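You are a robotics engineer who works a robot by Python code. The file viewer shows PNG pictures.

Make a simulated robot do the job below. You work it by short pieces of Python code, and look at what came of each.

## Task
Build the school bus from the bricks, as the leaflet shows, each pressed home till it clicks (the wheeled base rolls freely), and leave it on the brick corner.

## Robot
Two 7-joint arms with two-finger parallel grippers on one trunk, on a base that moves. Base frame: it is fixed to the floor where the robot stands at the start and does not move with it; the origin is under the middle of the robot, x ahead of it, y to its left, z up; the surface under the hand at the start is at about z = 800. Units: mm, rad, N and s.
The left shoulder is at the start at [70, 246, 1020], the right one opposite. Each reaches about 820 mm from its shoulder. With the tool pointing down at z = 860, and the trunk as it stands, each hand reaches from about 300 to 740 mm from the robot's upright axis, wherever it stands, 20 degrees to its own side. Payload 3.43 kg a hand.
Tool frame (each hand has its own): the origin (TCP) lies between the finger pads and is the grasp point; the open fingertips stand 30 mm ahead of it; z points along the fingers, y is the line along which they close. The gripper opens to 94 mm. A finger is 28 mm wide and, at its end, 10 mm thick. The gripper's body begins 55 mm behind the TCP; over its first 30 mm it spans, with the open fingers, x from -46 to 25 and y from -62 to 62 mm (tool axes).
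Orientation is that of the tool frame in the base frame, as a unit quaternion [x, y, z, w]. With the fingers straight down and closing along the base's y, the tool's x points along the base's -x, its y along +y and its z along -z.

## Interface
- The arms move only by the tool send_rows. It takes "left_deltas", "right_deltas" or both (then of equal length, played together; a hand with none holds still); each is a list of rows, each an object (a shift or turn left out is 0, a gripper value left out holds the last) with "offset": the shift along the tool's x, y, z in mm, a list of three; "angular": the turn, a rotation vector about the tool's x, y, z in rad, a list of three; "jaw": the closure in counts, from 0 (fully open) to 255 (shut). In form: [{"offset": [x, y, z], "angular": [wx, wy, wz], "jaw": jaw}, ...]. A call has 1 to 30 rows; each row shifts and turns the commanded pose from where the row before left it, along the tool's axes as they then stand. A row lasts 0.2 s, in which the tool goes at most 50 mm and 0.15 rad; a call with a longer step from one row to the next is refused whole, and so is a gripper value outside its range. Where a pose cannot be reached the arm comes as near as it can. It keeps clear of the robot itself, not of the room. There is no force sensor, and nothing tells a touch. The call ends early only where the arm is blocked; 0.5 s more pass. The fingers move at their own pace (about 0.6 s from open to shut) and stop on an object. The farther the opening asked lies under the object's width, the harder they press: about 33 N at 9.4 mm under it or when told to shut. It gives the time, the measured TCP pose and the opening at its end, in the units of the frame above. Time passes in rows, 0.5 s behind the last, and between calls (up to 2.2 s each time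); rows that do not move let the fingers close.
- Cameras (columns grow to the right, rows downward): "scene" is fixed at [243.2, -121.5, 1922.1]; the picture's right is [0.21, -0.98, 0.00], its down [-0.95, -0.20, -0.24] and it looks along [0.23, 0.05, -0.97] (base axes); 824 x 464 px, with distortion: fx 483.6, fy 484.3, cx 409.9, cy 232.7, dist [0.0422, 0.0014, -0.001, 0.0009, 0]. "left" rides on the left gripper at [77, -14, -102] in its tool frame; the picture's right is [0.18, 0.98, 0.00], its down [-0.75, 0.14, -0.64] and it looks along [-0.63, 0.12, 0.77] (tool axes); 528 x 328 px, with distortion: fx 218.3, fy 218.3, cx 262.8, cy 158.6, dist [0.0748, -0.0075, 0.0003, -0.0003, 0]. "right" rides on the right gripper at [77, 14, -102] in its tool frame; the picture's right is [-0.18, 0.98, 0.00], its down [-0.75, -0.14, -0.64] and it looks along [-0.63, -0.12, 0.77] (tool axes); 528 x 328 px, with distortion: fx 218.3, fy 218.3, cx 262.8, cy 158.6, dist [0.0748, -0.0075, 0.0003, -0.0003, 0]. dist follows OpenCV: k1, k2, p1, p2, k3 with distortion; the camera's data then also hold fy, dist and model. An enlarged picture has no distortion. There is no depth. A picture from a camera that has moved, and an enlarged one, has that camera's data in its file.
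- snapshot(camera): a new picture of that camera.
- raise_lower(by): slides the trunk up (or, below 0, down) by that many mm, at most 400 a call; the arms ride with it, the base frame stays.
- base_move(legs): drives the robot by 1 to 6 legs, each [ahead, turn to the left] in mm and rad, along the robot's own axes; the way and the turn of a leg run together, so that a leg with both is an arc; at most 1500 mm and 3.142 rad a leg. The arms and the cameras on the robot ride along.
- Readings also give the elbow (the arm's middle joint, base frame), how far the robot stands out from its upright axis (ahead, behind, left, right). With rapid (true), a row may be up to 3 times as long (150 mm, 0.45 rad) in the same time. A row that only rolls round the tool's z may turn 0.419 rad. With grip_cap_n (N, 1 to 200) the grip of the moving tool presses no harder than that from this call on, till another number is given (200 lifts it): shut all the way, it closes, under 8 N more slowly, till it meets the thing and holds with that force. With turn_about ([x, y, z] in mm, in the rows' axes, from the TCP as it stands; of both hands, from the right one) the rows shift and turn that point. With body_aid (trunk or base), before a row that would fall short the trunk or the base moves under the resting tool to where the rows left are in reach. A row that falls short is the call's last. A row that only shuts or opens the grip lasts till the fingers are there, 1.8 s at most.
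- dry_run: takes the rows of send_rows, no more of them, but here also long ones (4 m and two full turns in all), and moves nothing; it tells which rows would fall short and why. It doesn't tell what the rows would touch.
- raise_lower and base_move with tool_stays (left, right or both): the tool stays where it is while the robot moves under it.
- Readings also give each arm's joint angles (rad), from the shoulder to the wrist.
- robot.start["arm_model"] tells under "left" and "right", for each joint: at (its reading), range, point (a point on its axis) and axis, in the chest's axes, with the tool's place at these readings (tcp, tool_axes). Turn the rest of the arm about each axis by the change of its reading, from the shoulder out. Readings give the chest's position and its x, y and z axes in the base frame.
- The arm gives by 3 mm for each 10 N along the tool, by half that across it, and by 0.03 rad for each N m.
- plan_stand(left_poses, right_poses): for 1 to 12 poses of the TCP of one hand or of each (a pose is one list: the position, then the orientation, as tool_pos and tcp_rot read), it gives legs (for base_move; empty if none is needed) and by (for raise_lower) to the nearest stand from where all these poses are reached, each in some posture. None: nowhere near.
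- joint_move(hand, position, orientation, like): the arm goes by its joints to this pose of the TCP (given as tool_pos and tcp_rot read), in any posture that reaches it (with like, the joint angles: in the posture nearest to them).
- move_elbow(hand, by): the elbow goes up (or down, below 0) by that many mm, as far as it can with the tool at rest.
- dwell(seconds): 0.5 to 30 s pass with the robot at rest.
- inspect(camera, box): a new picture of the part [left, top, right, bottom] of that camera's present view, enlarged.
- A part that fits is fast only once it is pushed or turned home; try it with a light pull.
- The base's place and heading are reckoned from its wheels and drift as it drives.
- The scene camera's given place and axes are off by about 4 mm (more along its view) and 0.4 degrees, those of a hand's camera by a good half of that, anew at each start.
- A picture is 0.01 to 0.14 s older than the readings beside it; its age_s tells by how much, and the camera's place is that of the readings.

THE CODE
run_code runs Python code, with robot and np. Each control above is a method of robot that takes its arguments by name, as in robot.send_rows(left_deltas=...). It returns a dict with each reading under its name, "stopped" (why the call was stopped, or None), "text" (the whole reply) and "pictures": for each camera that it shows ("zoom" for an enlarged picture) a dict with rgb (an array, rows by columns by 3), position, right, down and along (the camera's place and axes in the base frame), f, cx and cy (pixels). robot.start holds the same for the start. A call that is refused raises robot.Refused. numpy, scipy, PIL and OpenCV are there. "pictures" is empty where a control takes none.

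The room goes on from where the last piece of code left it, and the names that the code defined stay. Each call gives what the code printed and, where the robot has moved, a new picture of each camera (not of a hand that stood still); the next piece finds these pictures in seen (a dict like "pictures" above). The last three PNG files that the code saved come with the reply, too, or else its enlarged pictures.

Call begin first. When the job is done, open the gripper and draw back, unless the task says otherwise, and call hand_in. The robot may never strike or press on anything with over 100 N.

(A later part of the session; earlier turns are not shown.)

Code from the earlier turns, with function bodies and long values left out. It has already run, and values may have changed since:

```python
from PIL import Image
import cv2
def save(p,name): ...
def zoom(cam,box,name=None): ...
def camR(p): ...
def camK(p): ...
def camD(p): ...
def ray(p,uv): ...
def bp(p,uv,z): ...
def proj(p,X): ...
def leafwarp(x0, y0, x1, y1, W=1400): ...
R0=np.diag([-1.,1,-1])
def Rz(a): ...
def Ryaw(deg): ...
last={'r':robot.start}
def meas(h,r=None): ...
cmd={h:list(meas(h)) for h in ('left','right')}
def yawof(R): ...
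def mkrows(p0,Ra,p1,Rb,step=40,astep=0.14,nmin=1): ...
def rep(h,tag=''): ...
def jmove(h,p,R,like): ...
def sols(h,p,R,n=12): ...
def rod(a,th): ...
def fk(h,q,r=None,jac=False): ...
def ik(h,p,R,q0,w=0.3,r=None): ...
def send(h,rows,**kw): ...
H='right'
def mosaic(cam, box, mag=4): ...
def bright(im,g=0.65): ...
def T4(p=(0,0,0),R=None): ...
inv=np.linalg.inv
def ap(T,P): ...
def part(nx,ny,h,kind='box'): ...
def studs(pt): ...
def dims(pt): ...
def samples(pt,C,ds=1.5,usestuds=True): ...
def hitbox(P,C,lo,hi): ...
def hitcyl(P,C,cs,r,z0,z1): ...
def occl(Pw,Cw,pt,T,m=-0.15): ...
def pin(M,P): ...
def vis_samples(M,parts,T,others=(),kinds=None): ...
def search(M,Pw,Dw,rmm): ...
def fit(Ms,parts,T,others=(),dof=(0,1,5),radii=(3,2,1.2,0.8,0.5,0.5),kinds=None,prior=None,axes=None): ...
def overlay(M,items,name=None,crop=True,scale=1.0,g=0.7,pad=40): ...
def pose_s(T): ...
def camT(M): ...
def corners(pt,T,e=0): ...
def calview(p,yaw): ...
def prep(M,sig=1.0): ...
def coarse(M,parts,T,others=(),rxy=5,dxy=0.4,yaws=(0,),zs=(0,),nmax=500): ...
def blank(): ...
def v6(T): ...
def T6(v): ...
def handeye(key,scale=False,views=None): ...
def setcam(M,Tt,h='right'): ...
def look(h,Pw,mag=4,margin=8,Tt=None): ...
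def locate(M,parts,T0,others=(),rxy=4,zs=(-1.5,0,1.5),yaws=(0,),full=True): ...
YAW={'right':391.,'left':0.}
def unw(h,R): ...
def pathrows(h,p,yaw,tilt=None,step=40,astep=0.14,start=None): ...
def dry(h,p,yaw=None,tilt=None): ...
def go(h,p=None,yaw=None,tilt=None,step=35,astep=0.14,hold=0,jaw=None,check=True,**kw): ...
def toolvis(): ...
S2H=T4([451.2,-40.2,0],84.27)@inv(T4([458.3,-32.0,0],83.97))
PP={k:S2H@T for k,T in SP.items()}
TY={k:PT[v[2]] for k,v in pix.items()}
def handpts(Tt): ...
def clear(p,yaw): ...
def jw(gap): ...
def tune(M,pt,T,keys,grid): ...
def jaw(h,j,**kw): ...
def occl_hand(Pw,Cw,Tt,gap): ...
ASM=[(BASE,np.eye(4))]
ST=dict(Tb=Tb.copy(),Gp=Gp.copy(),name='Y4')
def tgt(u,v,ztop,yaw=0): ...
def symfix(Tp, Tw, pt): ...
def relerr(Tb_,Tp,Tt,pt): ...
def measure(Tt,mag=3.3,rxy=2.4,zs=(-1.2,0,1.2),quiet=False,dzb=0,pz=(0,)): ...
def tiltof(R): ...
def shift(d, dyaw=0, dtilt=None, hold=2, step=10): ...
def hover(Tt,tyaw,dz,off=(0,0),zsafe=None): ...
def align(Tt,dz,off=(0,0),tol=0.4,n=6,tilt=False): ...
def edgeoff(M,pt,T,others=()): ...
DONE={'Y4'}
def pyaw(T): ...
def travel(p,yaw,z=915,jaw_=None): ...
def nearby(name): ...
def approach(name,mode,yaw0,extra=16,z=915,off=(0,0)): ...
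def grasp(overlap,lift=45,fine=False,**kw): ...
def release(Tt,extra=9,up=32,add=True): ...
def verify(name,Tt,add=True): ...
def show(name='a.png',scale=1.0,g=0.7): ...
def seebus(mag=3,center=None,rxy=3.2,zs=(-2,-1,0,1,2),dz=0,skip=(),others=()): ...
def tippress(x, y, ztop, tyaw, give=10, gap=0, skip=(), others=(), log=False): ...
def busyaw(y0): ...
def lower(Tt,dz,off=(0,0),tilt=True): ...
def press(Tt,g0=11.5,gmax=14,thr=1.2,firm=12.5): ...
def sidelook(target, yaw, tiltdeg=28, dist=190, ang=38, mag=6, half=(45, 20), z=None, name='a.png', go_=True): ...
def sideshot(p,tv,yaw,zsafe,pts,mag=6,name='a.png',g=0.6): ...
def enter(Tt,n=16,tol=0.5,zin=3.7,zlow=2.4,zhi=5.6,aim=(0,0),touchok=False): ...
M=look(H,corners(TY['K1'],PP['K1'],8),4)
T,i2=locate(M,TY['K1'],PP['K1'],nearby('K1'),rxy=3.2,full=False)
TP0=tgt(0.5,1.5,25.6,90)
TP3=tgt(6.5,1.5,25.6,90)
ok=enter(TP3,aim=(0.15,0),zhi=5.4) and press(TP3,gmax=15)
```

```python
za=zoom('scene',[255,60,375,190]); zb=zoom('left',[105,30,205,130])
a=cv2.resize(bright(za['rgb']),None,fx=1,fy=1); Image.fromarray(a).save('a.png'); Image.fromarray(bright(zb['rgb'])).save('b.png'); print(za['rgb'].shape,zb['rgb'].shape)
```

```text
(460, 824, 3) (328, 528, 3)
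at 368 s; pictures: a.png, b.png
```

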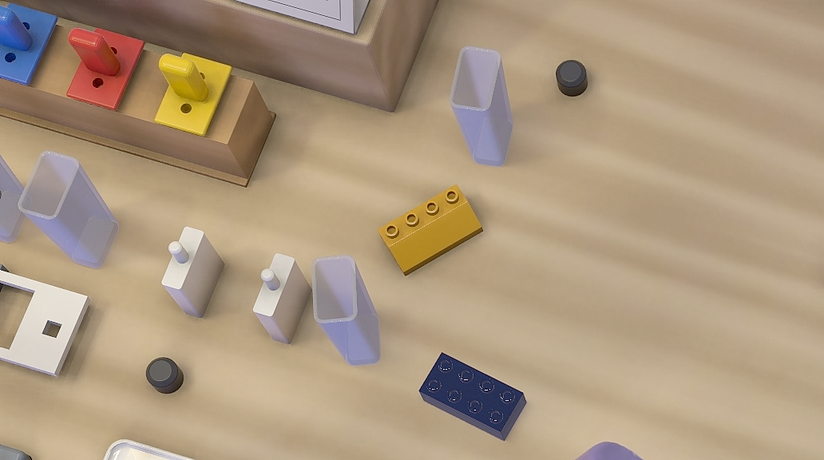

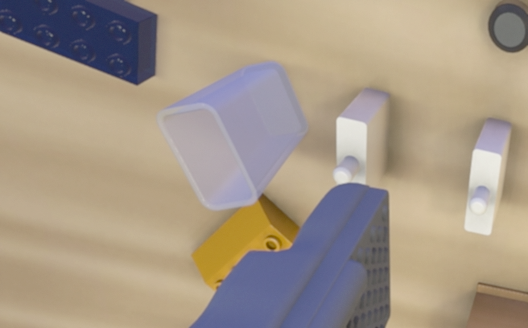

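```python
def tri(rs):
    A=np.zeros((3,3));b=np.zeros(3)
    for o,d in rs: Pm=np.eye(3)-np.outer(d,d);A+=Pm;b+=Pm@o
    return np.linalg.solve(A,b)
def sray(p,uv): return ap(S2H,p['position'])-[0,0,3],S2H[:3,:3]@ray(p,uv)[0]
c=tri([sray(za,(335,289)),(np.array(zb['position']),ray(zb,(208,156))[0])]); print('vial1 top',c)
print(ap(S2H,bp(za,[(313,258),(354,256),(357,320),(316,322)],c[2]+3)), ap(S2H,bp(za,[(350,364),(380,362)],802)))
V1=ap(S2H,bp(za,[(313,258),(354,256),(357,320),(316,322)],c[2]+3))-[0,0,3]
V2=ap(S2H,bp(za,[(462,46),(502,50),(492,112),(451,106)],c[2]+3))-[0,0,3]; print(V2)
def handdist(Tt,Pw,gap):
    P=ap(inv(Tt),Pw); g=gap/2; boxes=[([-46,-64,-100],[27,64,-53]),([50,-15,-135],[105,42,-85]),([-65,-65,-260],[65,65,-130])]
    for s in(-1,1):
        for (xw,y1,z0,z1) in ((14,g+12,0,31),(15,g+21,-25,8),(20,g+30,-55,-20)):
            ys=sorted([s*g,s*y1]); boxes.append(([-xw,ys[0],z0],[xw,ys[1],z1]))
    return [round(np.linalg.norm(np.maximum(0,np.maximum(np.array(lo)-P,P-np.array(hi))),axis=1).min()) for lo,hi in boxes]
def col(V): 
    e=np.vstack([V[i]+(V[(i+1)%4]-V[i])*s for i in range(4) for s in np.linspace(0,1,6)]); return np.vstack([np.c_[e[:,:2],np.full(len(e),z)] for z in np.linspace(800,V[0,2],12)])
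VP=np.vstack([col(V1),col(V2)])
for k,ys,gap in(('S',(45,225),76),('S',(135,315),44),('B1',(165,345),76)):
    for y in ys: print(k,y,handdist(T4(PP[k][:3,3]+[0,0,18],Ryaw(y)),VP,gap))
print(dry(H,PP['S'][:3,3]+[0,0,110],225))
```

```text
vial1 top [636.47 230.93 883.26]
[[656.34 251.12 886.26]
 [663.38 225.4  886.26]
 [620.54 211.6  886.26]
 [613.58 237.08 886.26]] [[619.1  235.5  802.  ]
 [624.95 215.56 802.  ]]
[[826.75 195.16 883.26]
 [829.55 168.13 883.26]
 [783.32 163.27 883.26]
 [781.81 191.07 883.26]]
S 45 [6, 45, 83, 12, 5, 0, 17, 12, 4]
S 225 [6, 42, 83, 17, 12, 4, 12, 5, 0]
S 135 [14, 38, 83, 35, 34, 29, 45, 44, 39]
S 315 [7, 38, 83, 45, 44, 39, 35, 34, 29]
B1 165 [7, 82, 83, 17, 8, 0, 105, 105, 105]
B1 345 [7, 61, 83, 105, 105, 105, 17, 8, 0]
right hand would fall short: row 8 (row 8: the arm is stretched; short by 6.0 mm and 0.017 rad; the last pose is in reach with the trunk moved by 50.0 mm; with body_aid the robot looks for a place from which the rows are in reach)
at 368 s; pictures: scene
```

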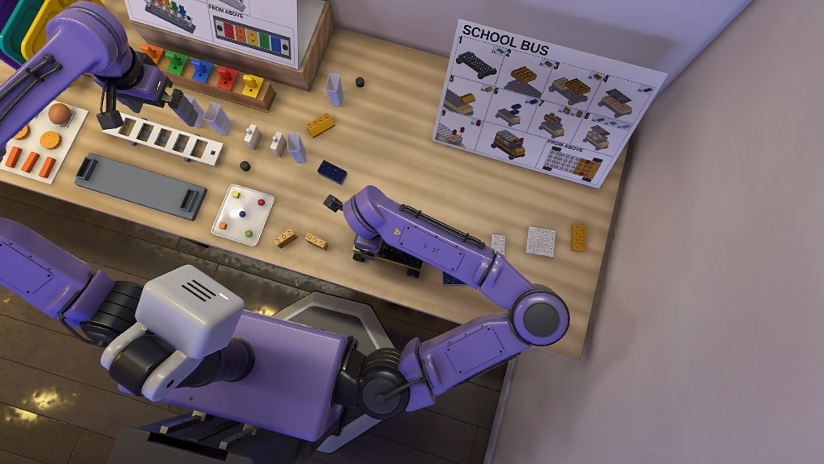

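```python
go(H,[*cmd[H][0][:2],925]); go(H,[600,0,925],135,tilt=[0,0,0])
r=robot.raise_lower(by=50); last['r']=r; print(r['right_tool_pos'],r['chest position'],r['left_tool_pos'])
cmd[H][0]=cmd[H][0]+[0,0,50]
r=jmove(H,[600,0,950],135,r['right_joint angles']); YAW[H]=135.; rep(H)
c=ap(PP['S'],[0,-8,0])
for z in (110,62,30): print(z,dry(H,c+[0,0,z],135), handdist(T4(c+[0,0,z],Ryaw(135)),VP,30))
```

```text
[599.9, -1.3, 973.1] [117.3, 151.1, 1071.0] [565.7, 406.7, 1158.6]
 right t=374.1 pos [600.4  -0.6 951.2] yaw 135.08 err [ 0.4 -0.6  1.2] rot(mrad) [3.38 2.93 1.36] gap 72.2
110 right hand would fall short: row 6 (row 6: joint 2 at its end (1 is at the shoulder); short by 8.0 mm and 0.0 rad; no clear posture reaches the last pose from here; it does with the base 100.0 mm ahead and 0.0 to the left; it does with the tool turned by [0.367, -0.367, 0.0] rad about the base axes; with body_aid the robot looks for a place from which the rows are in reach) [99, 130, 175, 38, 51, 71, 48, 57, 76]
62 right hand would fall short: row 6 (row 6: joint 2 at its end (1 is at the shoulder); short by 5.0 mm and 0.0 rad; no clear posture reaches the last pose from here; it does with the base 100.0 mm ahead and 0.0 to the left; it does with the tool turned by [0.367, -0.367, 0.0] rad about the base axes; with body_aid the robot looks for a place from which the rows are in reach) [51, 82, 127, 36, 35, 34, 46, 44, 42]
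30 right hand would fall short: row 6 (row 6: joint 2 at its end (1 is at the shoulder); short by 6.0 mm and 0.0 rad; no clear posture reaches the last pose from here; it does with the base 100.0 mm ahead and 0.0 to the left; it does with the tool turned by [0.367, -0.367, 0.0] rad about the base axes; with body_aid the robot looks for a place from which the rows are in reach) [22, 50, 95, 36, 35, 30, 46, 44, 39]
at 374 s; pictures: scene, right, left
```

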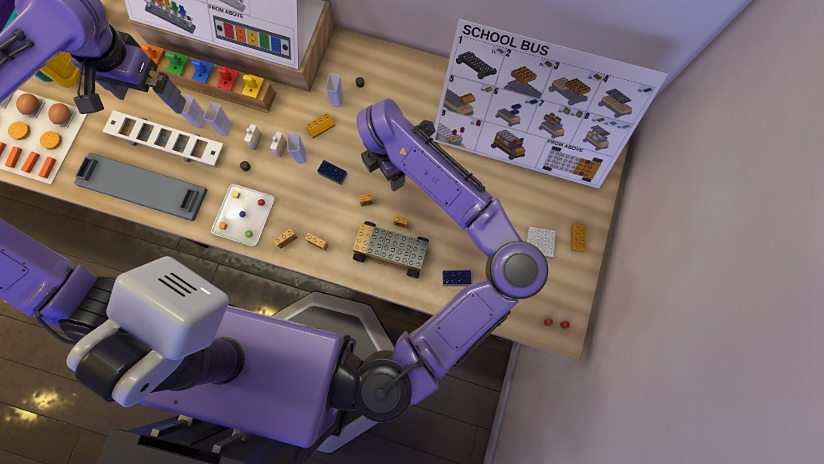

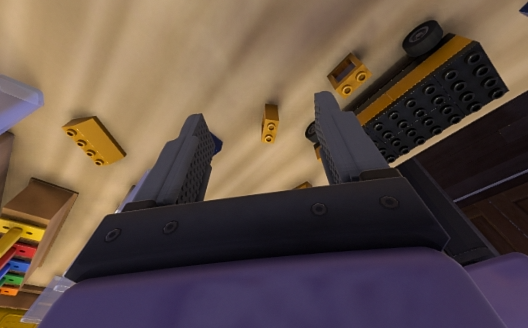

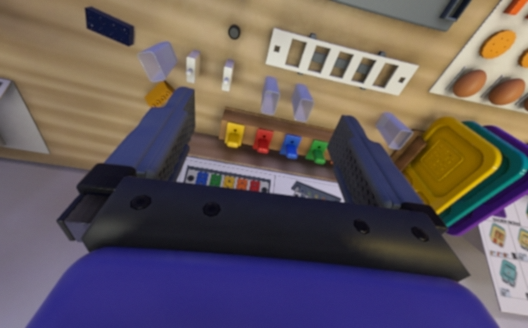

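```python
def turnbase(a):
    r=robot.base_move(legs=[[0,a]]); last['r']=r; print(r['robot x, y, heading'],r['stopped'])
    p,R=meas(H); y=unw(H,R); jmove(H,p,round(y,1),r['right_joint angles']); YAW[H]=round(y,1)
turnbase(0.14)
c=ap(PP['S'],[0,-8,0])
for z in (110,62,30): print(z,dry(H,c+[0,0,z],135))
go(H,[660,110,930],135,jaw=jw(30),hold=2)
M=look(H,corners(TY['S'],PP['S'],12),5); T,i1=locate(M,TY['S'],PP['S'],rxy=8,zs=(-3,-1.5,0,1.5,3),yaws=(-1.5,0,1.5)); print(pose_s(T),i1['inl'],pose_s(PP['S']))
for lip in (2,3,4,5,6):
    TY['S']['lip']=lip; Tn,i2=fit(M,TY['S'],T,dof=range(6),radii=(.6,.5,.4)); print(lip,i2['inl'])
TY['S']['lip']=3.5
overlay(M,[(TY['S'],T)],'a.png',scale=2);
```

```text
[116.4, 149.6, 0.106] None
110 every row is in reach
62 every row is in reach
30 every row is in reach
[721.87 205.1  819.35] yaw 135.23 tilt(mrad) -14.2 -4.9 0.7935103244837758 [725.23 204.49 818.2 ] yaw 135.02 tilt(mrad) 0.0 0.0
2 0.9056047197640118
3 0.7800586510263929
4 0.7964601769911505
5 0.8023598820058997
6 0.8106508875739645
at 377 s; pictures: scene, right, left, a.png
```

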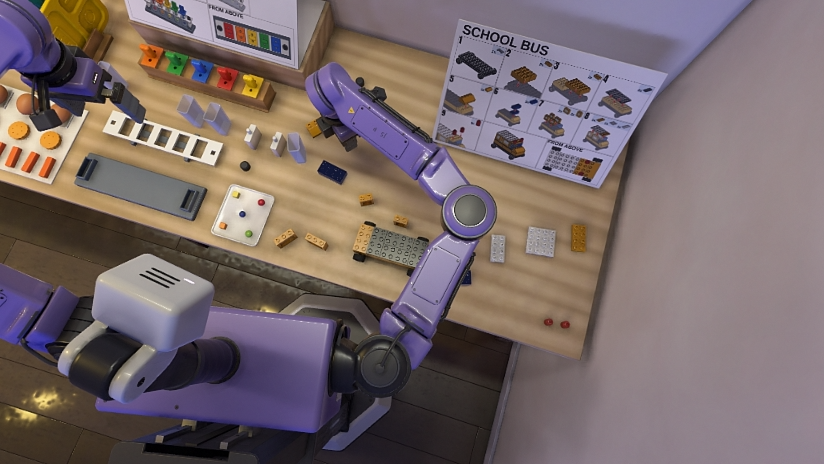

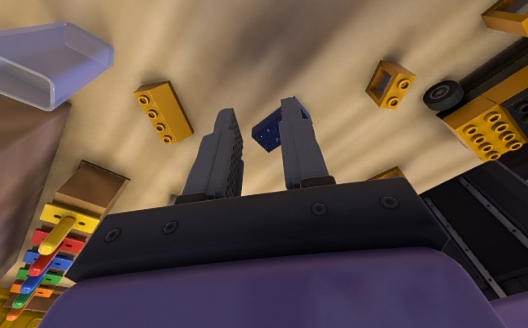

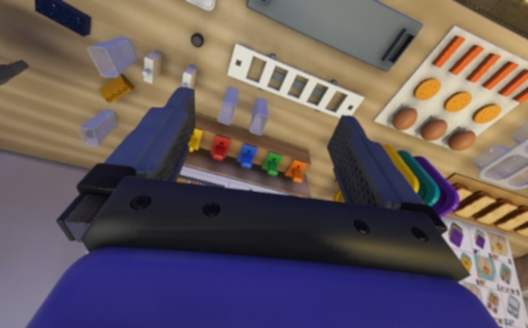

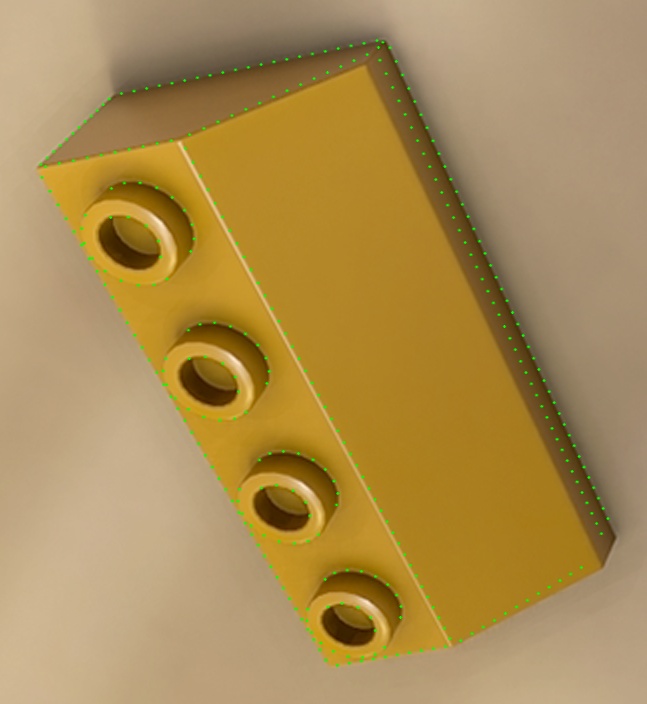

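```python
best=(0,0)
for lip in (6,6.4,6.8,7.2,7.6,8,8.5):
    TY['S']['lip']=lip; Tn,i2=fit(M,TY['S'],T,dof=range(6),radii=(.6,.5,.4)); s=np.mean(np.exp(-(i2['r']/.12)**2)); best=max(best,(s,lip))
print(best); TY['S']['lip']=best[1]
PP['S']=T4(T[:3,3],pyaw(T))
# tool y is the slope's +y at this yaw, so the stud row is at tool y = -8
approach('S','w',135,extra=-10,z=930,off=(0,-8)); ST['width']=9.2
print(handdist(T4(*cmd[H]),VP-[3,0,0],22), ap(inv(T4(*cmd[H]))@PP['S'],[0,-8,0]))
grasp(-1.0,lift=20,fine=True,grip_cap_n=20)
overlay(ST['pickM'],[(TY['S'],ST['pickT'])],'a.png',scale=1,crop=False);
```

```text
(np.float64(0.7712614360529875), 7.2)
S [721.65 203.24 819.23] yaw 135.49 tilt(mrad) 0.0 0.0 q 0.79 0.83 tool yaw 135.5 (683, 193) [1.557, 0.033, 1.504, 0.84, 1.026, 1.833, 1.11]
[30, 59, 104, 36, 35, 30, 46, 43, 38] [ 0.98 -0.19 38.11]
   fine [-0.65 -0.92 -1.11]
   fine [ 0.3  -0.8   0.46]
   fine [ 0.03  0.04 -0.33]
gap 9.0 9.0 grip [ 0.14  7.91 31.56] tilt [-1. 14.] q 0.90
at 384 s; pictures: scene, right, a.png
```

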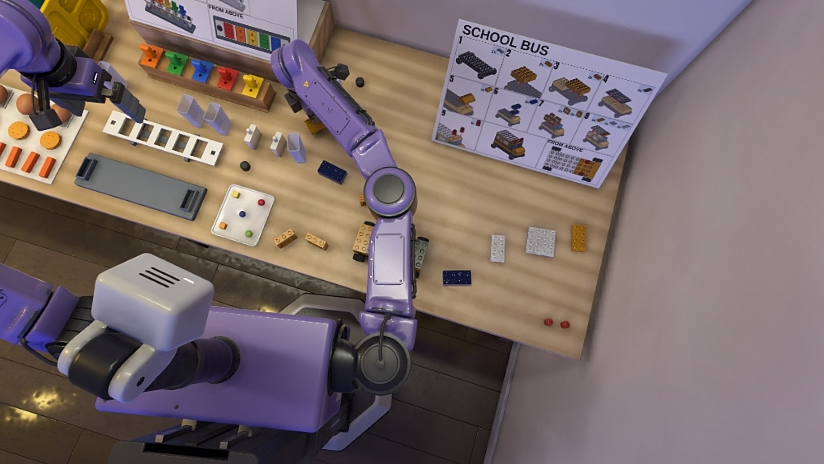

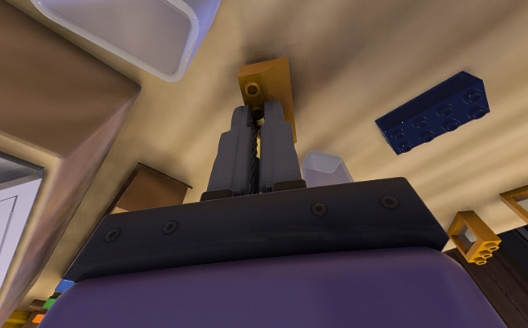

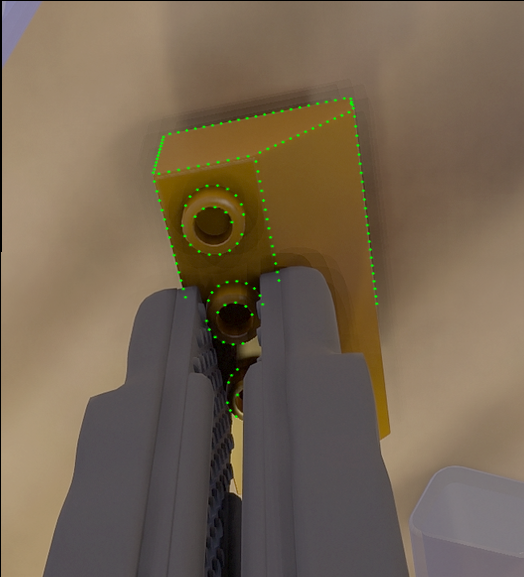

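```python
def setdown(xy,yaw,ztop,opengap):
    Gp=ST['Gp']; p=np.array([*xy,ztop])-Ryaw(yaw)@Gp[:3,3]
    travel(p+[0,0,12],yaw,z=950); go(H,p-[0,0,0.7],step=4,hold=2); jaw(H,jw(opengap))
    T=T4(*cmd[H])@Gp; PP[ST['name']]=T4([*T[:2,3],ztop],pyaw(T)); DONE.discard(ST['name'])
    go(H,cmd[H][0]+[0,0,60],step=15)
setdown((600,-140),135.5,818.3,22)
go(H,[580,-120,940]); turnbase(-0.14)
approach('S','l',225,extra=14); grasp(12,grip_cap_n=200)
TS=tgt(8.5,1.5,38.4,-90)
hover(TS,busyaw(85),16,off=(3,0),zsafe=925); measure(TS,rxy=6,zs=(-3,-1.5,0,1.5,3)); show()
```

```text
[115.7, 155.5, -0.037] None
S [ 600.26 -139.76  817.22] yaw 135.42 tilt(mrad) 0.0 0.0 q 0.89 0.98 tool yaw 225.4 (345, 93) [1.768, 1.052, 1.271, 1.848, 1.108, 1.707, -0.581]
gap 62.3 62.3 grip [ 0.26  0.01 17.84] tilt [22. -5.] q 0.80
err [ 3.38  1.2  15.84] rot [-8.  3.  1.] | bus 454.6 -39.6 830.8 yaw 85.56 | grip [ 0.66 -0.09 17.65] | cmdz 902.4 | q 0.79/0.85 n370
at 410 s; pictures: scene, right, left, a.png
```

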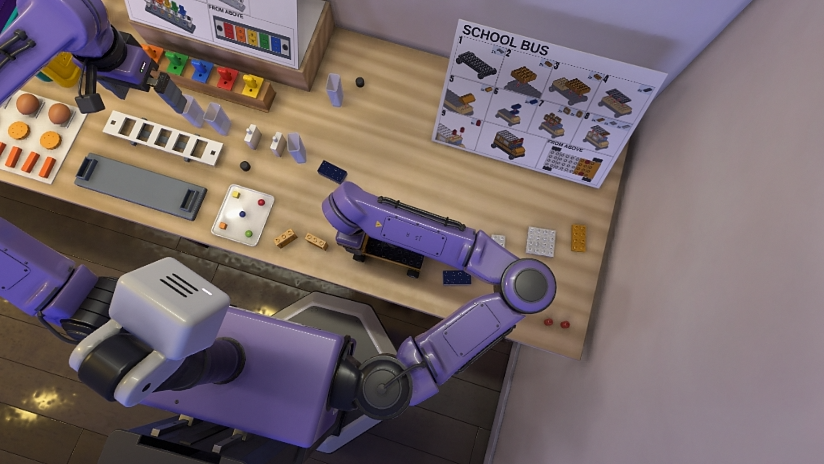

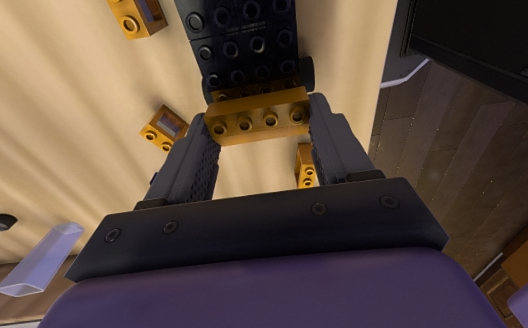

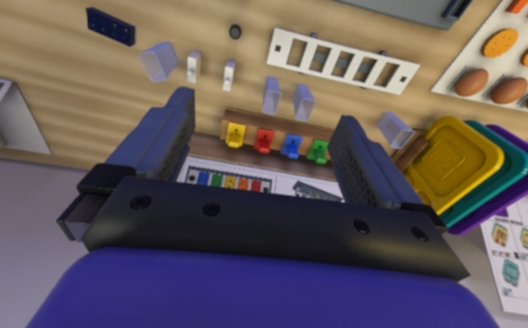

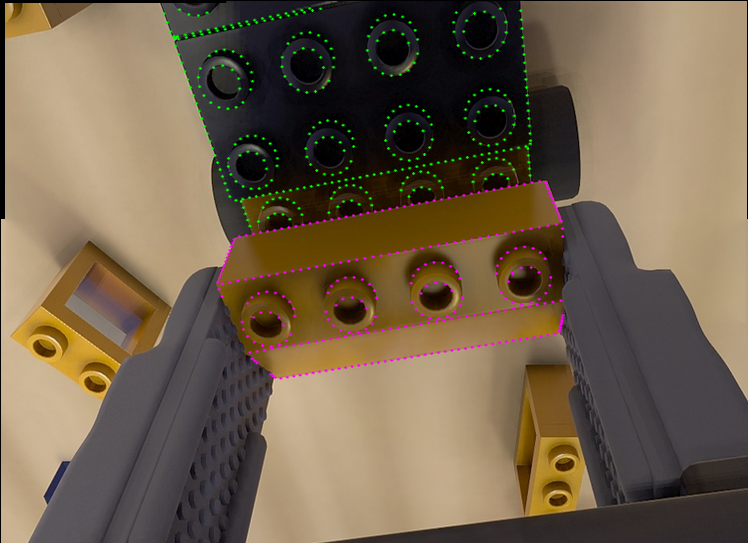

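```python
lower(TS,9,(1.5,0),tilt=False); lower(TS,5.6,(0.9,0),tilt=False)
ok=enter(TS,aim=(0.1,0),zhi=5.4) and press(TS,gmax=15)
if ok: release(TS,extra=8,up=30)
show()
```

```text
err [ 0.87 -0.89  8.09] rot [-19.  11.  -3.] | bus 453.7 -38.5 831.0 yaw 85.66 | grip [ 0.62 -0.15 17.73] | cmdz 895.6 | q 0.72/0.85 n366
err [ 0.24 -0.32  5.82] rot [-5. 12.  2.] | bus 453.2 -38.4 831.6 yaw 85.76 | grip [ 1.09 -0.02 17.  ] | cmdz 893.1 | q 0.71/0.88 n372
err [-0.01 -0.01  4.02] rot [-4.  2. -2.] | bus 453.8 -38.3 831.8 yaw 85.92 | grip [ 1.09 -0.02 17.03] | cmdz 890.9 | q 0.70/0.88 n349
err [-0.06 -0.03  3.69] rot [-4.  4. -3.] | bus 453.8 -38.3 830.8 yaw 85.99 | grip [ 1.09 -0.02 17.01] | cmdz 889.7 | q 0.69/0.87 n349
err [-0.01 -0.    0.32] rot [-3.  0. -3.] | bus 453.8 -38.3 822.7 yaw 85.94 | grip [ 1.1  -0.04 17.05] | cmdz 878.1 | q 0.76/0.88 n354
err [ 0.05 -0.01  0.24] rot [-3. -2. -4.] | bus 453.8 -38.4 819.3 yaw 85.90 | grip [ 1.09 -0.06 17.04] | cmdz 874.5 | q 0.71/0.88 n354
   clicked give 12.4
verify S [ 0.08 -0.13 -0.43] [-5.  3. -4.] q 0.77/0.89 [453.1  -38.61 829.85] yaw 85.92 tilt(mrad) -0.4 -3.9
at 420 s; pictures: scene, right, a.png
```

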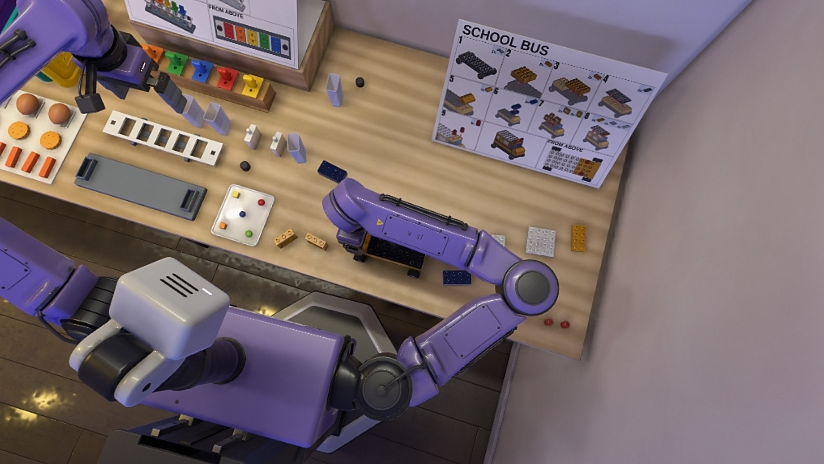

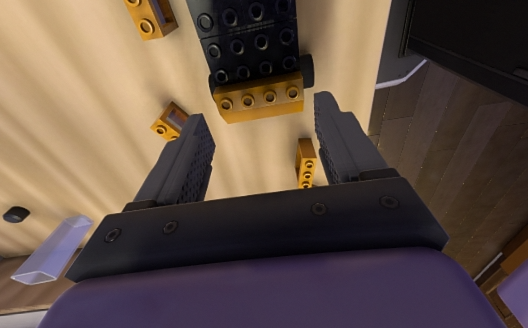

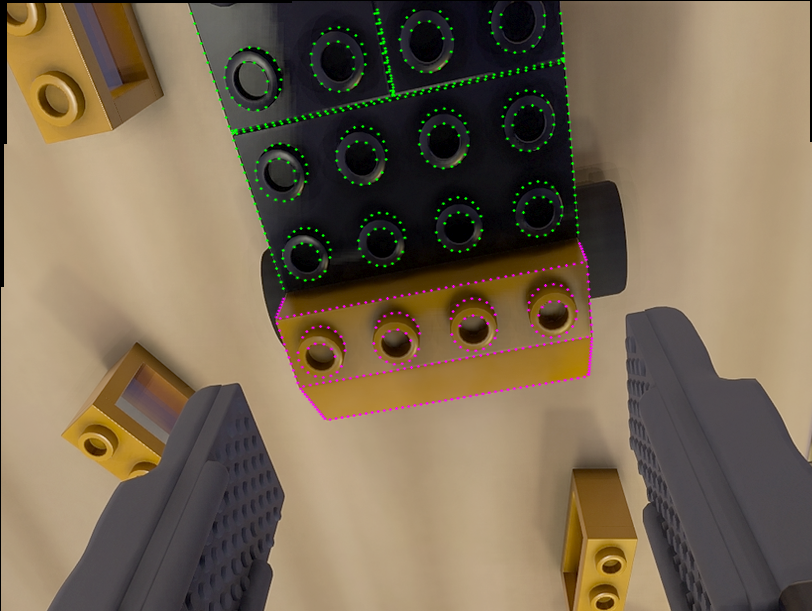

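```python
approach('B2','l',193,extra=12,z=930); grasp(11.5,lift=60)
TB1=tgt(6.5,1.5,44.8,90)
hover(TB1,busyaw(265),21,off=(-3,0),zsafe=935); measure(TB1,rxy=5,zs=(-3,-1.5,0,1.5,3)); show(g=0.5)
```

```text
B2 [ 422.78 -199.47  818.18] yaw 102.91 tilt(mrad) 0.0 0.0 q 0.87 0.88 tool yaw 192.9 (272, 246) [1.792, 1.754, 1.264, 2.464, 0.878, 1.881, -0.143]
gap 62.6 62.6 grip [-1.13 -0.16 18.06] tilt [ 4. 10.] q 0.91
err [-1.03 -0.89 21.44] rot [9. 7. 1.] | bus 452.2 -40.2 830.1 yaw 85.91 | grip [-0.8   0.09 17.32] | cmdz 913.7 | q 0.86/0.83 n540
at 433 s; pictures: scene, right, a.png
```

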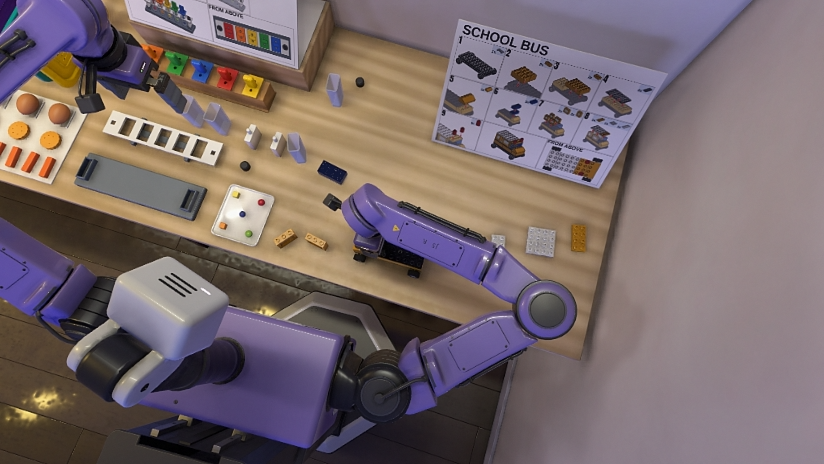

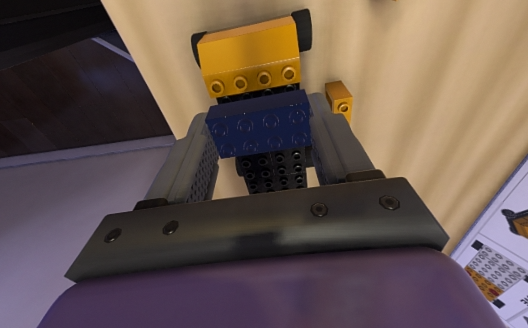

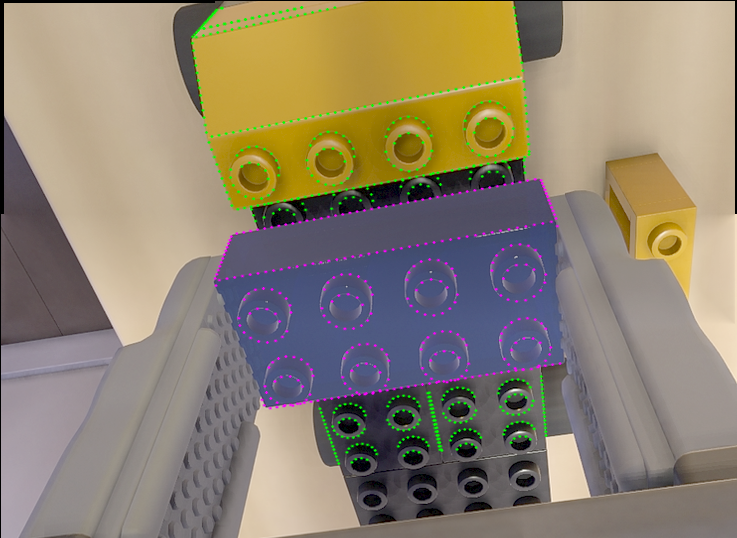

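```python
lower(TB1,10,(-2.2,0)); lower(TB1,6,(-0.4,0),tilt=False)
ok=enter(TB1,aim=(-0.1,0)) and press(TB1,gmax=15)
if ok: release(TB1,extra=8,up=30)
show(g=0.5)
```

```text
err [-2.43  1.56  9.63] rot [ 1. -5.  1.] | bus 453.9 -40.2 830.7 yaw 85.91 | grip [-0.74  0.12 17.2 ] | cmdz 902.3 | q 0.89/0.80 n529
err [-0.31  0.73  7.14] rot [-6. -7.  4.] | bus 454.7 -40.3 829.8 yaw 85.75 | grip [-0.64  0.14 17.04] | cmdz 898.7 | q 0.92/0.73 n519
err [ 0.12 -0.72  5.77] rot [-5. -8.  3.] | bus 453.6 -40.4 830.2 yaw 85.54 | grip [-0.64  0.14 17.06] | cmdz 897.7 | q 0.94/0.79 n508
err [-1.11  0.09  5.45] rot [-6. -7.  4.] | bus 453.9 -39.4 830.5 yaw 85.53 | grip [-0.63  0.13 17.04] | cmdz 897.7 | q 0.94/0.78 n531
err [-0.33  1.    5.58] rot [-10.  -9.   5.] | bus 454.9 -39.4 830.5 yaw 85.52 | grip [-0.58  0.13 16.96] | cmdz 897.7 | q 0.91/0.77 n525
err [-0.44 -0.36  5.8 ] rot [-19.  -5.   1.] | bus 454.4 -39.3 830.0 yaw 85.72 | grip [-0.77 -0.24 17.29] | cmdz 897.7 | q 0.94/0.79 n502
err [0.07 0.15 4.24] rot [ -9. -10.   0.] | bus 454.5 -39.5 829.6 yaw 85.50 | grip [-0.58 -0.28 16.98] | cmdz 895.5 | q 0.94/0.76 n507
err [-0.11 -0.    3.88] rot [-17.  -7.   4.] | bus 454.5 -39.5 828.6 yaw 85.49 | grip [-0.71 -0.26 17.19] | cmdz 894.3 | q 0.94/0.82 n509
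err [-0.14 -0.02  3.75] rot [-18.  -6.   5.] | bus 454.5 -39.5 827.6 yaw 85.48 | grip [-0.7  -0.24 17.15] | cmdz 893.1 | q 0.95/0.77 n511
err [-0.38 -0.03  3.39] rot [-18.  -3.   4.] | bus 454.5 -39.6 826.5 yaw 85.48 | grip [-0.87 -0.22 17.43] | cmdz 891.9 | q 0.95/0.81 n511
err [-0.72  0.18  0.03] rot [ 2.  2. -5.] | bus 454.4 -39.6 820.6 yaw 85.50 | grip [-1.19 -0.05 17.99] | cmdz 883.2 | q 0.95/0.77 n514
err [-0.72  0.2  -0.37] rot [ 7.  5. -5.] | bus 454.5 -39.5 818.0 yaw 85.51 | grip [-1.19 -0.06 17.97] | cmdz 880.3 | q 0.95/0.78 n542
   clicked give 12.2
verify B2 [-0.39  0.2   0.03] [11.  2. -4.] q 0.78/0.80 [453.53 -38.4  830.31] yaw 85.47 tilt(mrad) 1.2 1.9
at 447 s; pictures: scene, right, a.png
```

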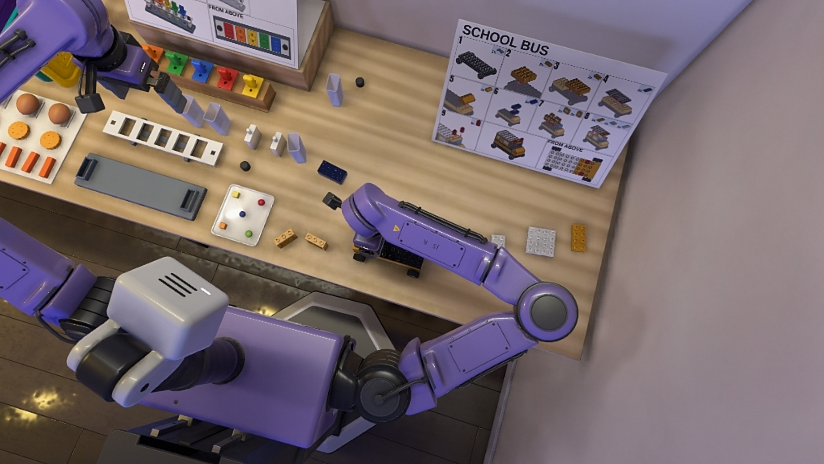

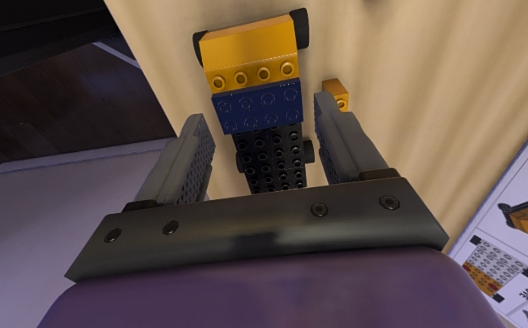

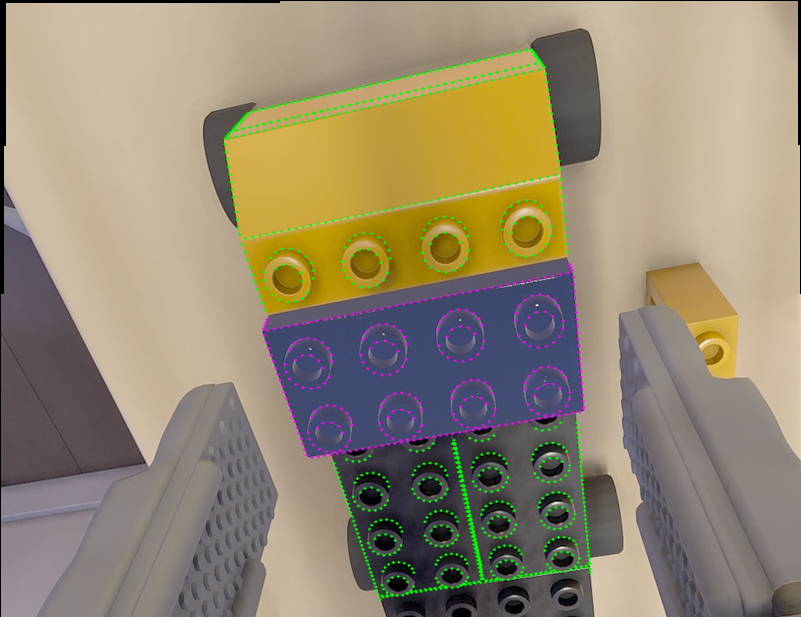

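```python
print([handdist(T4(PP['B1'][:3,3]+[0,0,18],Ryaw(y)),VP,46) for y in(75,255)])
approach('B1','w',75,extra=14,z=940); grasp(11.5,lift=60)
TB2=tgt(6.5,1.5,64.0,90)
hover(TB2,busyaw(175),12,zsafe=945); measure(TB2,rxy=5,zs=(-3,-1.5,0,1.5,3)); show(g=0.5)
```

```text
[[22, 123, 83, 62, 61, 57, 55, 54, 49], [40, 38, 83, 55, 54, 49, 62, 61, 57]]
B1 [610.36 144.91 817.32] yaw 74.84 tilt(mrad) 0.0 0.0 q 0.87 0.86 tool yaw 74.8 (600, 210) [1.429, 0.272, 1.677, 1.518, 0.771, 2.002, 2.367]
gap 30.4 30.4 grip [-0.04 -0.11 19.4 ] tilt [10. -5.] q 0.90
err [-0.42 -0.82 13.42] rot [14.  3. -0.] | bus 453.1 -37.7 829.2 yaw 85.44 | grip [ 0.26  0.02 18.9 ] | cmdz 925.7 | q 0.78/0.81 n856
at 463 s; pictures: scene, right, a.png
```

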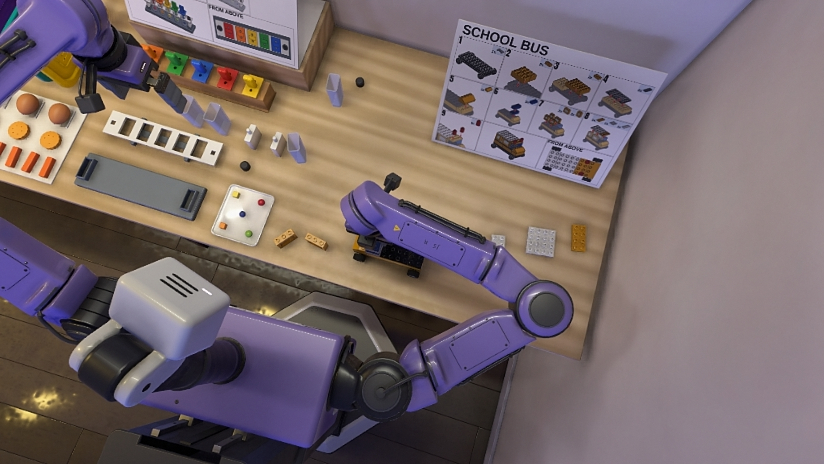

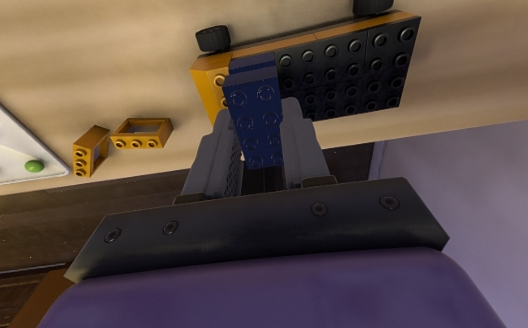

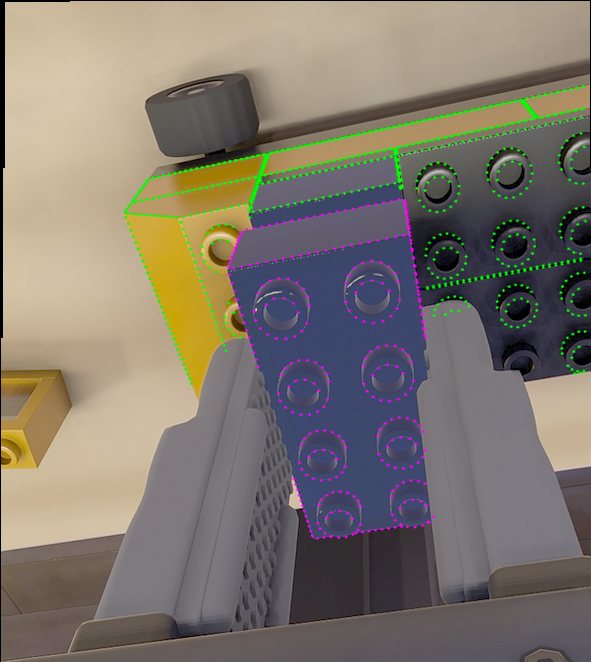

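```python
def measure(Tt,mag=3.3,rxy=2.4,zs=(-1.2,0,1.2),quiet=False,dzb=0,pz=(0,)):
    pt=TY[ST['name']]; Tc=T4(*cmd[H]); Tp=Tc@ST['Gp']; Tb_=ST['Tb'].copy(); Tb_[2,3]+=dzb
    Tb_=T4(Tb_[:3,3],pyaw(Tb_))
    M=look(H,ap(Tc,[[x,y,35] for x in(-45,70) for y in(-58,58)]),ST.get('mag',mag),margin=0)
    Tb_,ib=locate(M,ASM,Tb_,[(pt,Tp)],rxy=rxy,zs=zs)
    if ST.get('lock'): ip=dict(inl=1.)
    else: Tp,ip=locate(M,pt,Tp,[(q,Tb_@T) for q,T in ASM[1:]],rxy=0.8,zs=pz,full=pt['kind']!='round')
    if pt['kind']=='round': Tp[:3,:3]=(Tb_@Tt)[:3,:3]
    b,rv=relerr(Tb_,Tp,Tt,pt); Gn=inv(Tc)@Tp
    if not quiet: print('err',b,'rot',np.round(rv),'| bus %.1f %.1f %.1f yaw %.2f'%(*Tb_[:3,3],yawof(Tb_[:3,:3]@R0)),'| grip',Gn[:3,3],'| cmdz %.1f'%cmd[H][0][2],'| q %.2f/%.2f n%d'%(ib['inl'],ip['inl'],ib['n']))
    ST.update(M=M,Tb=Tb_,Tp=Tp,Gp=Gn,ok=ib['inl']>0.55 and ip['inl']>0.55,err=b,rv=rv)
    return b,rv
measure(TB2)
lower(TB2,6.2)
ok=enter(TB2) and press(TB2,gmax=15)
if ok: release(TB2,extra=8,up=30)
show(g=0.5)
```

```text
err [-0.4  -0.78 13.25] rot [13.  2. -1.] | bus 453.1 -37.8 829.4 yaw 85.49 | grip [ 0.28  0.04 18.89] | cmdz 925.7 | q 0.82/0.84 n1062
err [ 0.77 -1.2   6.26] rot [-1. -2. -2.] | bus 451.6 -38.6 829.3 yaw 85.58 | grip [ 0.22  0.   19.01] | cmdz 918.7 | q 0.82/0.77 n965
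err [0.12 0.81 6.19] rot [-3. -4. -2.] | bus 452.7 -38.6 829.4 yaw 85.55 | grip [ 0.26  0.05 18.91] | cmdz 918.6 | q 0.84/0.82 n1016
err [ 0.41 -0.41  6.05] rot [-3. -5. -4.] | bus 452.2 -39.0 829.6 yaw 85.59 | grip [ 0.26  0.07 18.89] | cmdz 918.6 | q 0.84/0.78 n1001
err [-0.18  0.09  4.17] rot [-0. -3.  1.] | bus 452.6 -38.4 829.2 yaw 85.46 | grip [ 0.24  0.02 18.96] | cmdz 916.4 | q 0.83/0.84 n995
err [-0.19  0.1   4.03] rot [-1. -4.  1.] | bus 452.6 -38.4 828.2 yaw 85.46 | grip [ 0.24  0.01 18.97] | cmdz 915.2 | q 0.83/0.83 n980
err [-0.19  0.11  3.75] rot [-3. -3.  1.] | bus 452.5 -38.4 827.2 yaw 85.45 | grip [ 0.24  0.01 18.98] | cmdz 914.0 | q 0.83/0.85 n972
err [-0.18  0.13  3.63] rot [-5. -4.  1.] | bus 452.4 -38.4 826.2 yaw 85.45 | grip [ 0.23  0.01 18.98] | cmdz 912.8 | q 0.84/0.84 n971
err [-0.07  0.23  0.69] rot [-12.  -7.   1.] | bus 452.3 -38.5 820.1 yaw 85.44 | grip [ 0.25  0.02 18.95] | cmdz 903.7 | q 0.83/0.82 n941
err [-0.06  0.04  0.39] rot [-0. -2.  1.] | bus 452.0 -38.6 817.8 yaw 85.40 | grip [ 0.49  0.02 18.43] | cmdz 900.7 | q 0.82/0.79 n940
   clicked give 11.7
verify B1 [-0.04  0.06  0.24] [ 4. -1. -1.] q 0.77/0.84 [453.17 -38.67 830.15] yaw 85.40 tilt(mrad) 0.2 -1.9
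at 474 s; pictures: scene, right, a.png
```

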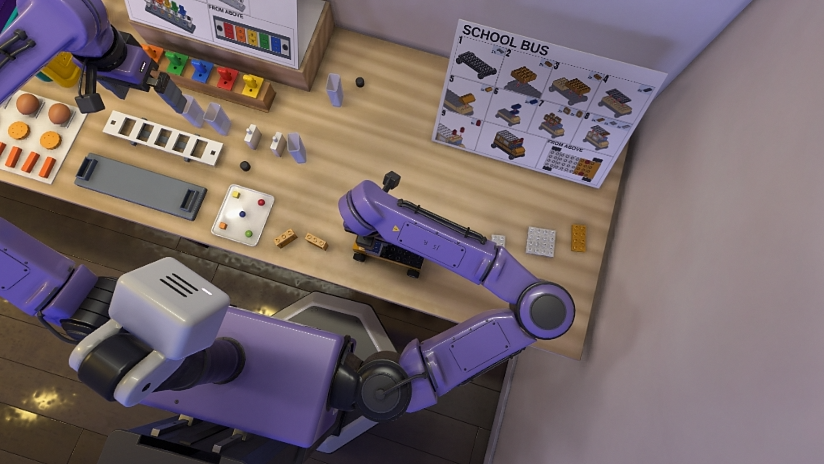

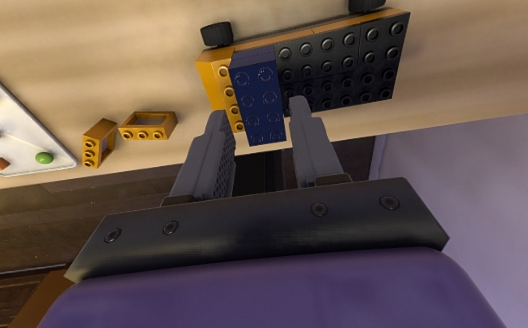

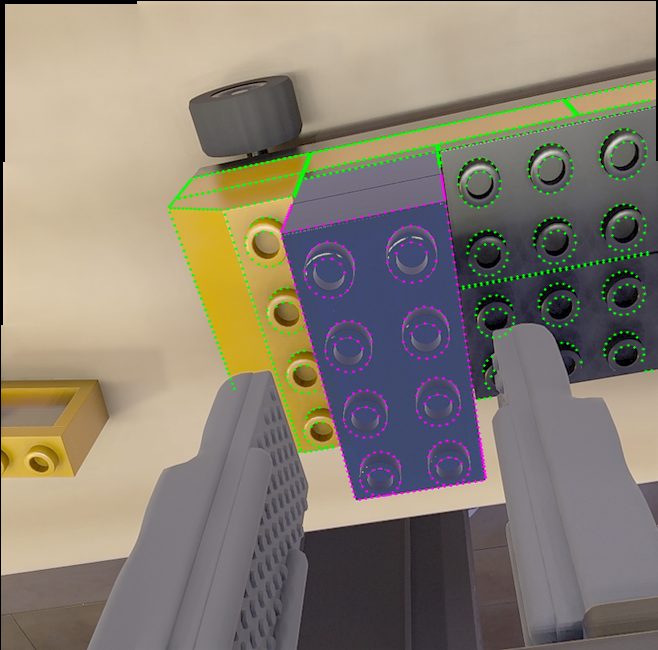

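```python
go(H,[520,30,965])
r=robot.base_move(legs=[[-45,0]]); last['r']=r; print(r['robot x, y, heading'],r['stopped'])
p,R=meas(H); y=round(unw(H,R),1); jmove(H,p,y,r['right_joint angles']); YAW[H]=y
go(H,[470,130,935],166,jaw=jw(60),hold=2)
M1=look(H,corners(TY['w3a'],PP['w3a'],10),5); T,i1=locate(M1,TY['w3a'],PP['w3a'],rxy=8,zs=(-3,-1.5,0,1.5,3)); print(pose_s(T),i1['inl']); PP['w3a']=T4(T[:3,3],pyaw(T))
def panes(M,T,a,name):
    im=overlay(M,[(TY['w3a'],T)],None,scale=2,crop=False)
    for yy,c in((0,(255,0,0)),):
        uv=(pin(M,ap(T,[[-a,yy,-33.4],[a,yy,-33.4],[a,yy,-5],[-a,yy,-5]]))[0]+.5)*2-.5; cv2.polylines(im,[uv.astype(np.int32)],True,c,1)
    Image.fromarray(im).save(name)
panes(M1,T,19,'a.png')
```

```text
[72.2, 149.2, -0.037] None
[434.25 131.91 839.23] yaw 75.23 tilt(mrad) 2.1 3.3 0.8765957446808511
at 478 s; pictures: scene, right, left, a.png
```

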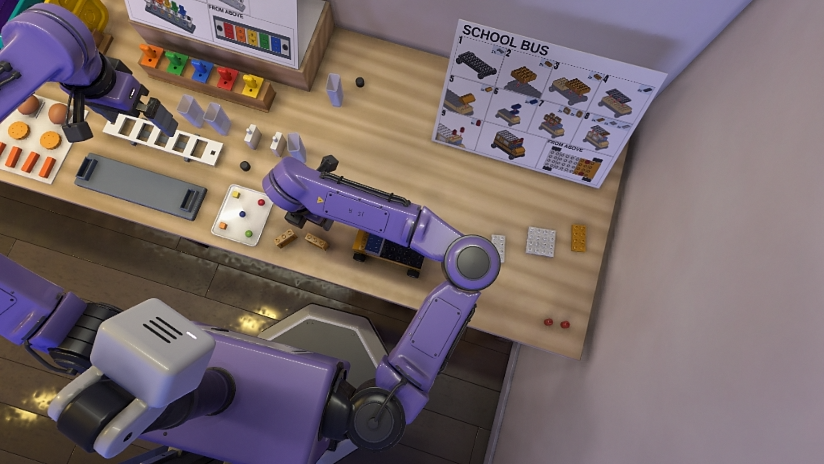

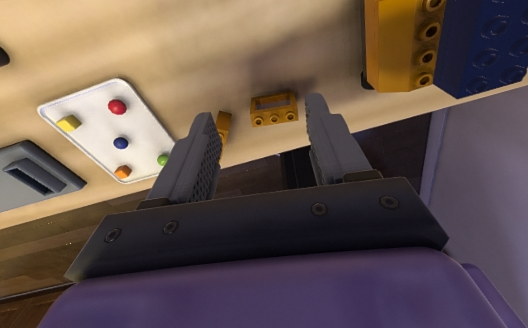

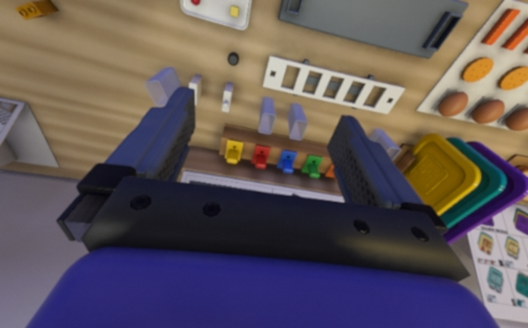

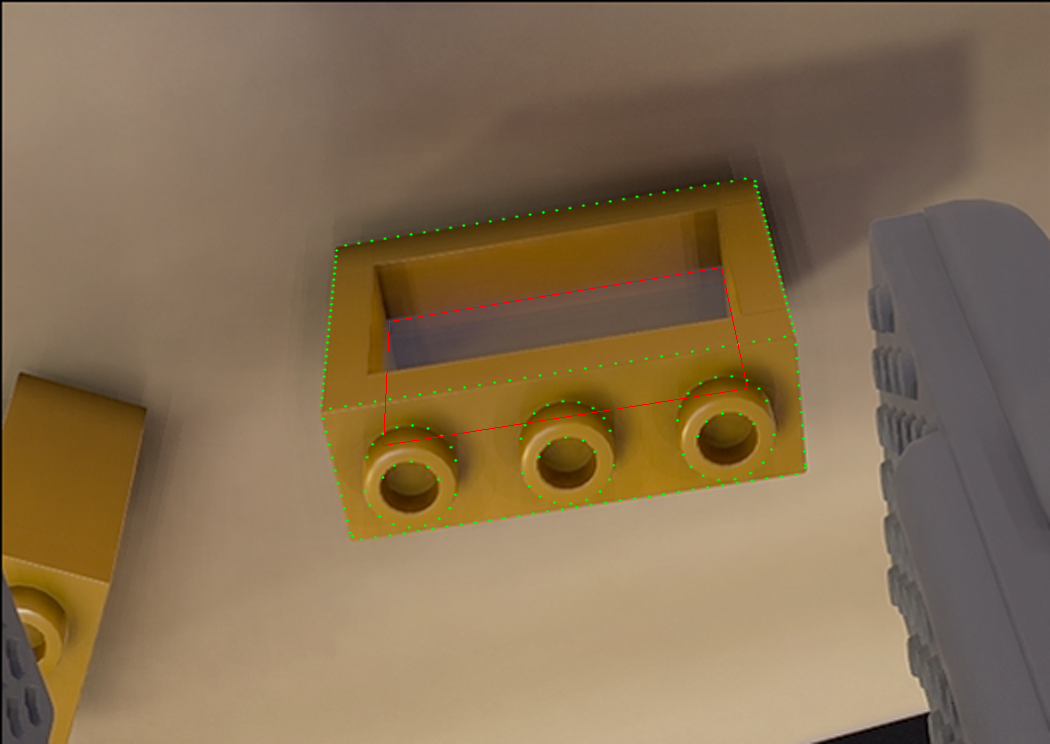

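```python
approach('w3a','w',75,extra=14,z=950); grasp(11,lift=50)
TW1=tgt(4,0,64.0)
hover(TW1,busyaw(85),14,off=(-4,0),zsafe=975); measure(TW1,rxy=6,zs=(-3,-1.5,0,1.5,3)); show(g=0.6,scale=1.2)
```

```text
w3a [432.92 135.1  836.45] yaw 75.33 tilt(mrad) 0.0 0.0 q 0.82 0.84 tool yaw 75.3 (577, 323) [1.408, 0.424, 1.703, 2.042, 0.754, 2.089, 2.683]
gap 14.5 14.5 grip [-0.15 -0.19 18.6 ] tilt [ 1. 22.] q 0.88
err [-6.13  2.33 12.27] rot [18. 13. -1.] | bus 454.7 -37.0 831.6 yaw 85.48 | grip [-0.39 -0.23 19.  ] | cmdz 926.8 | q 0.72/0.77 n790
at 491 s; pictures: scene, right, a.png
```

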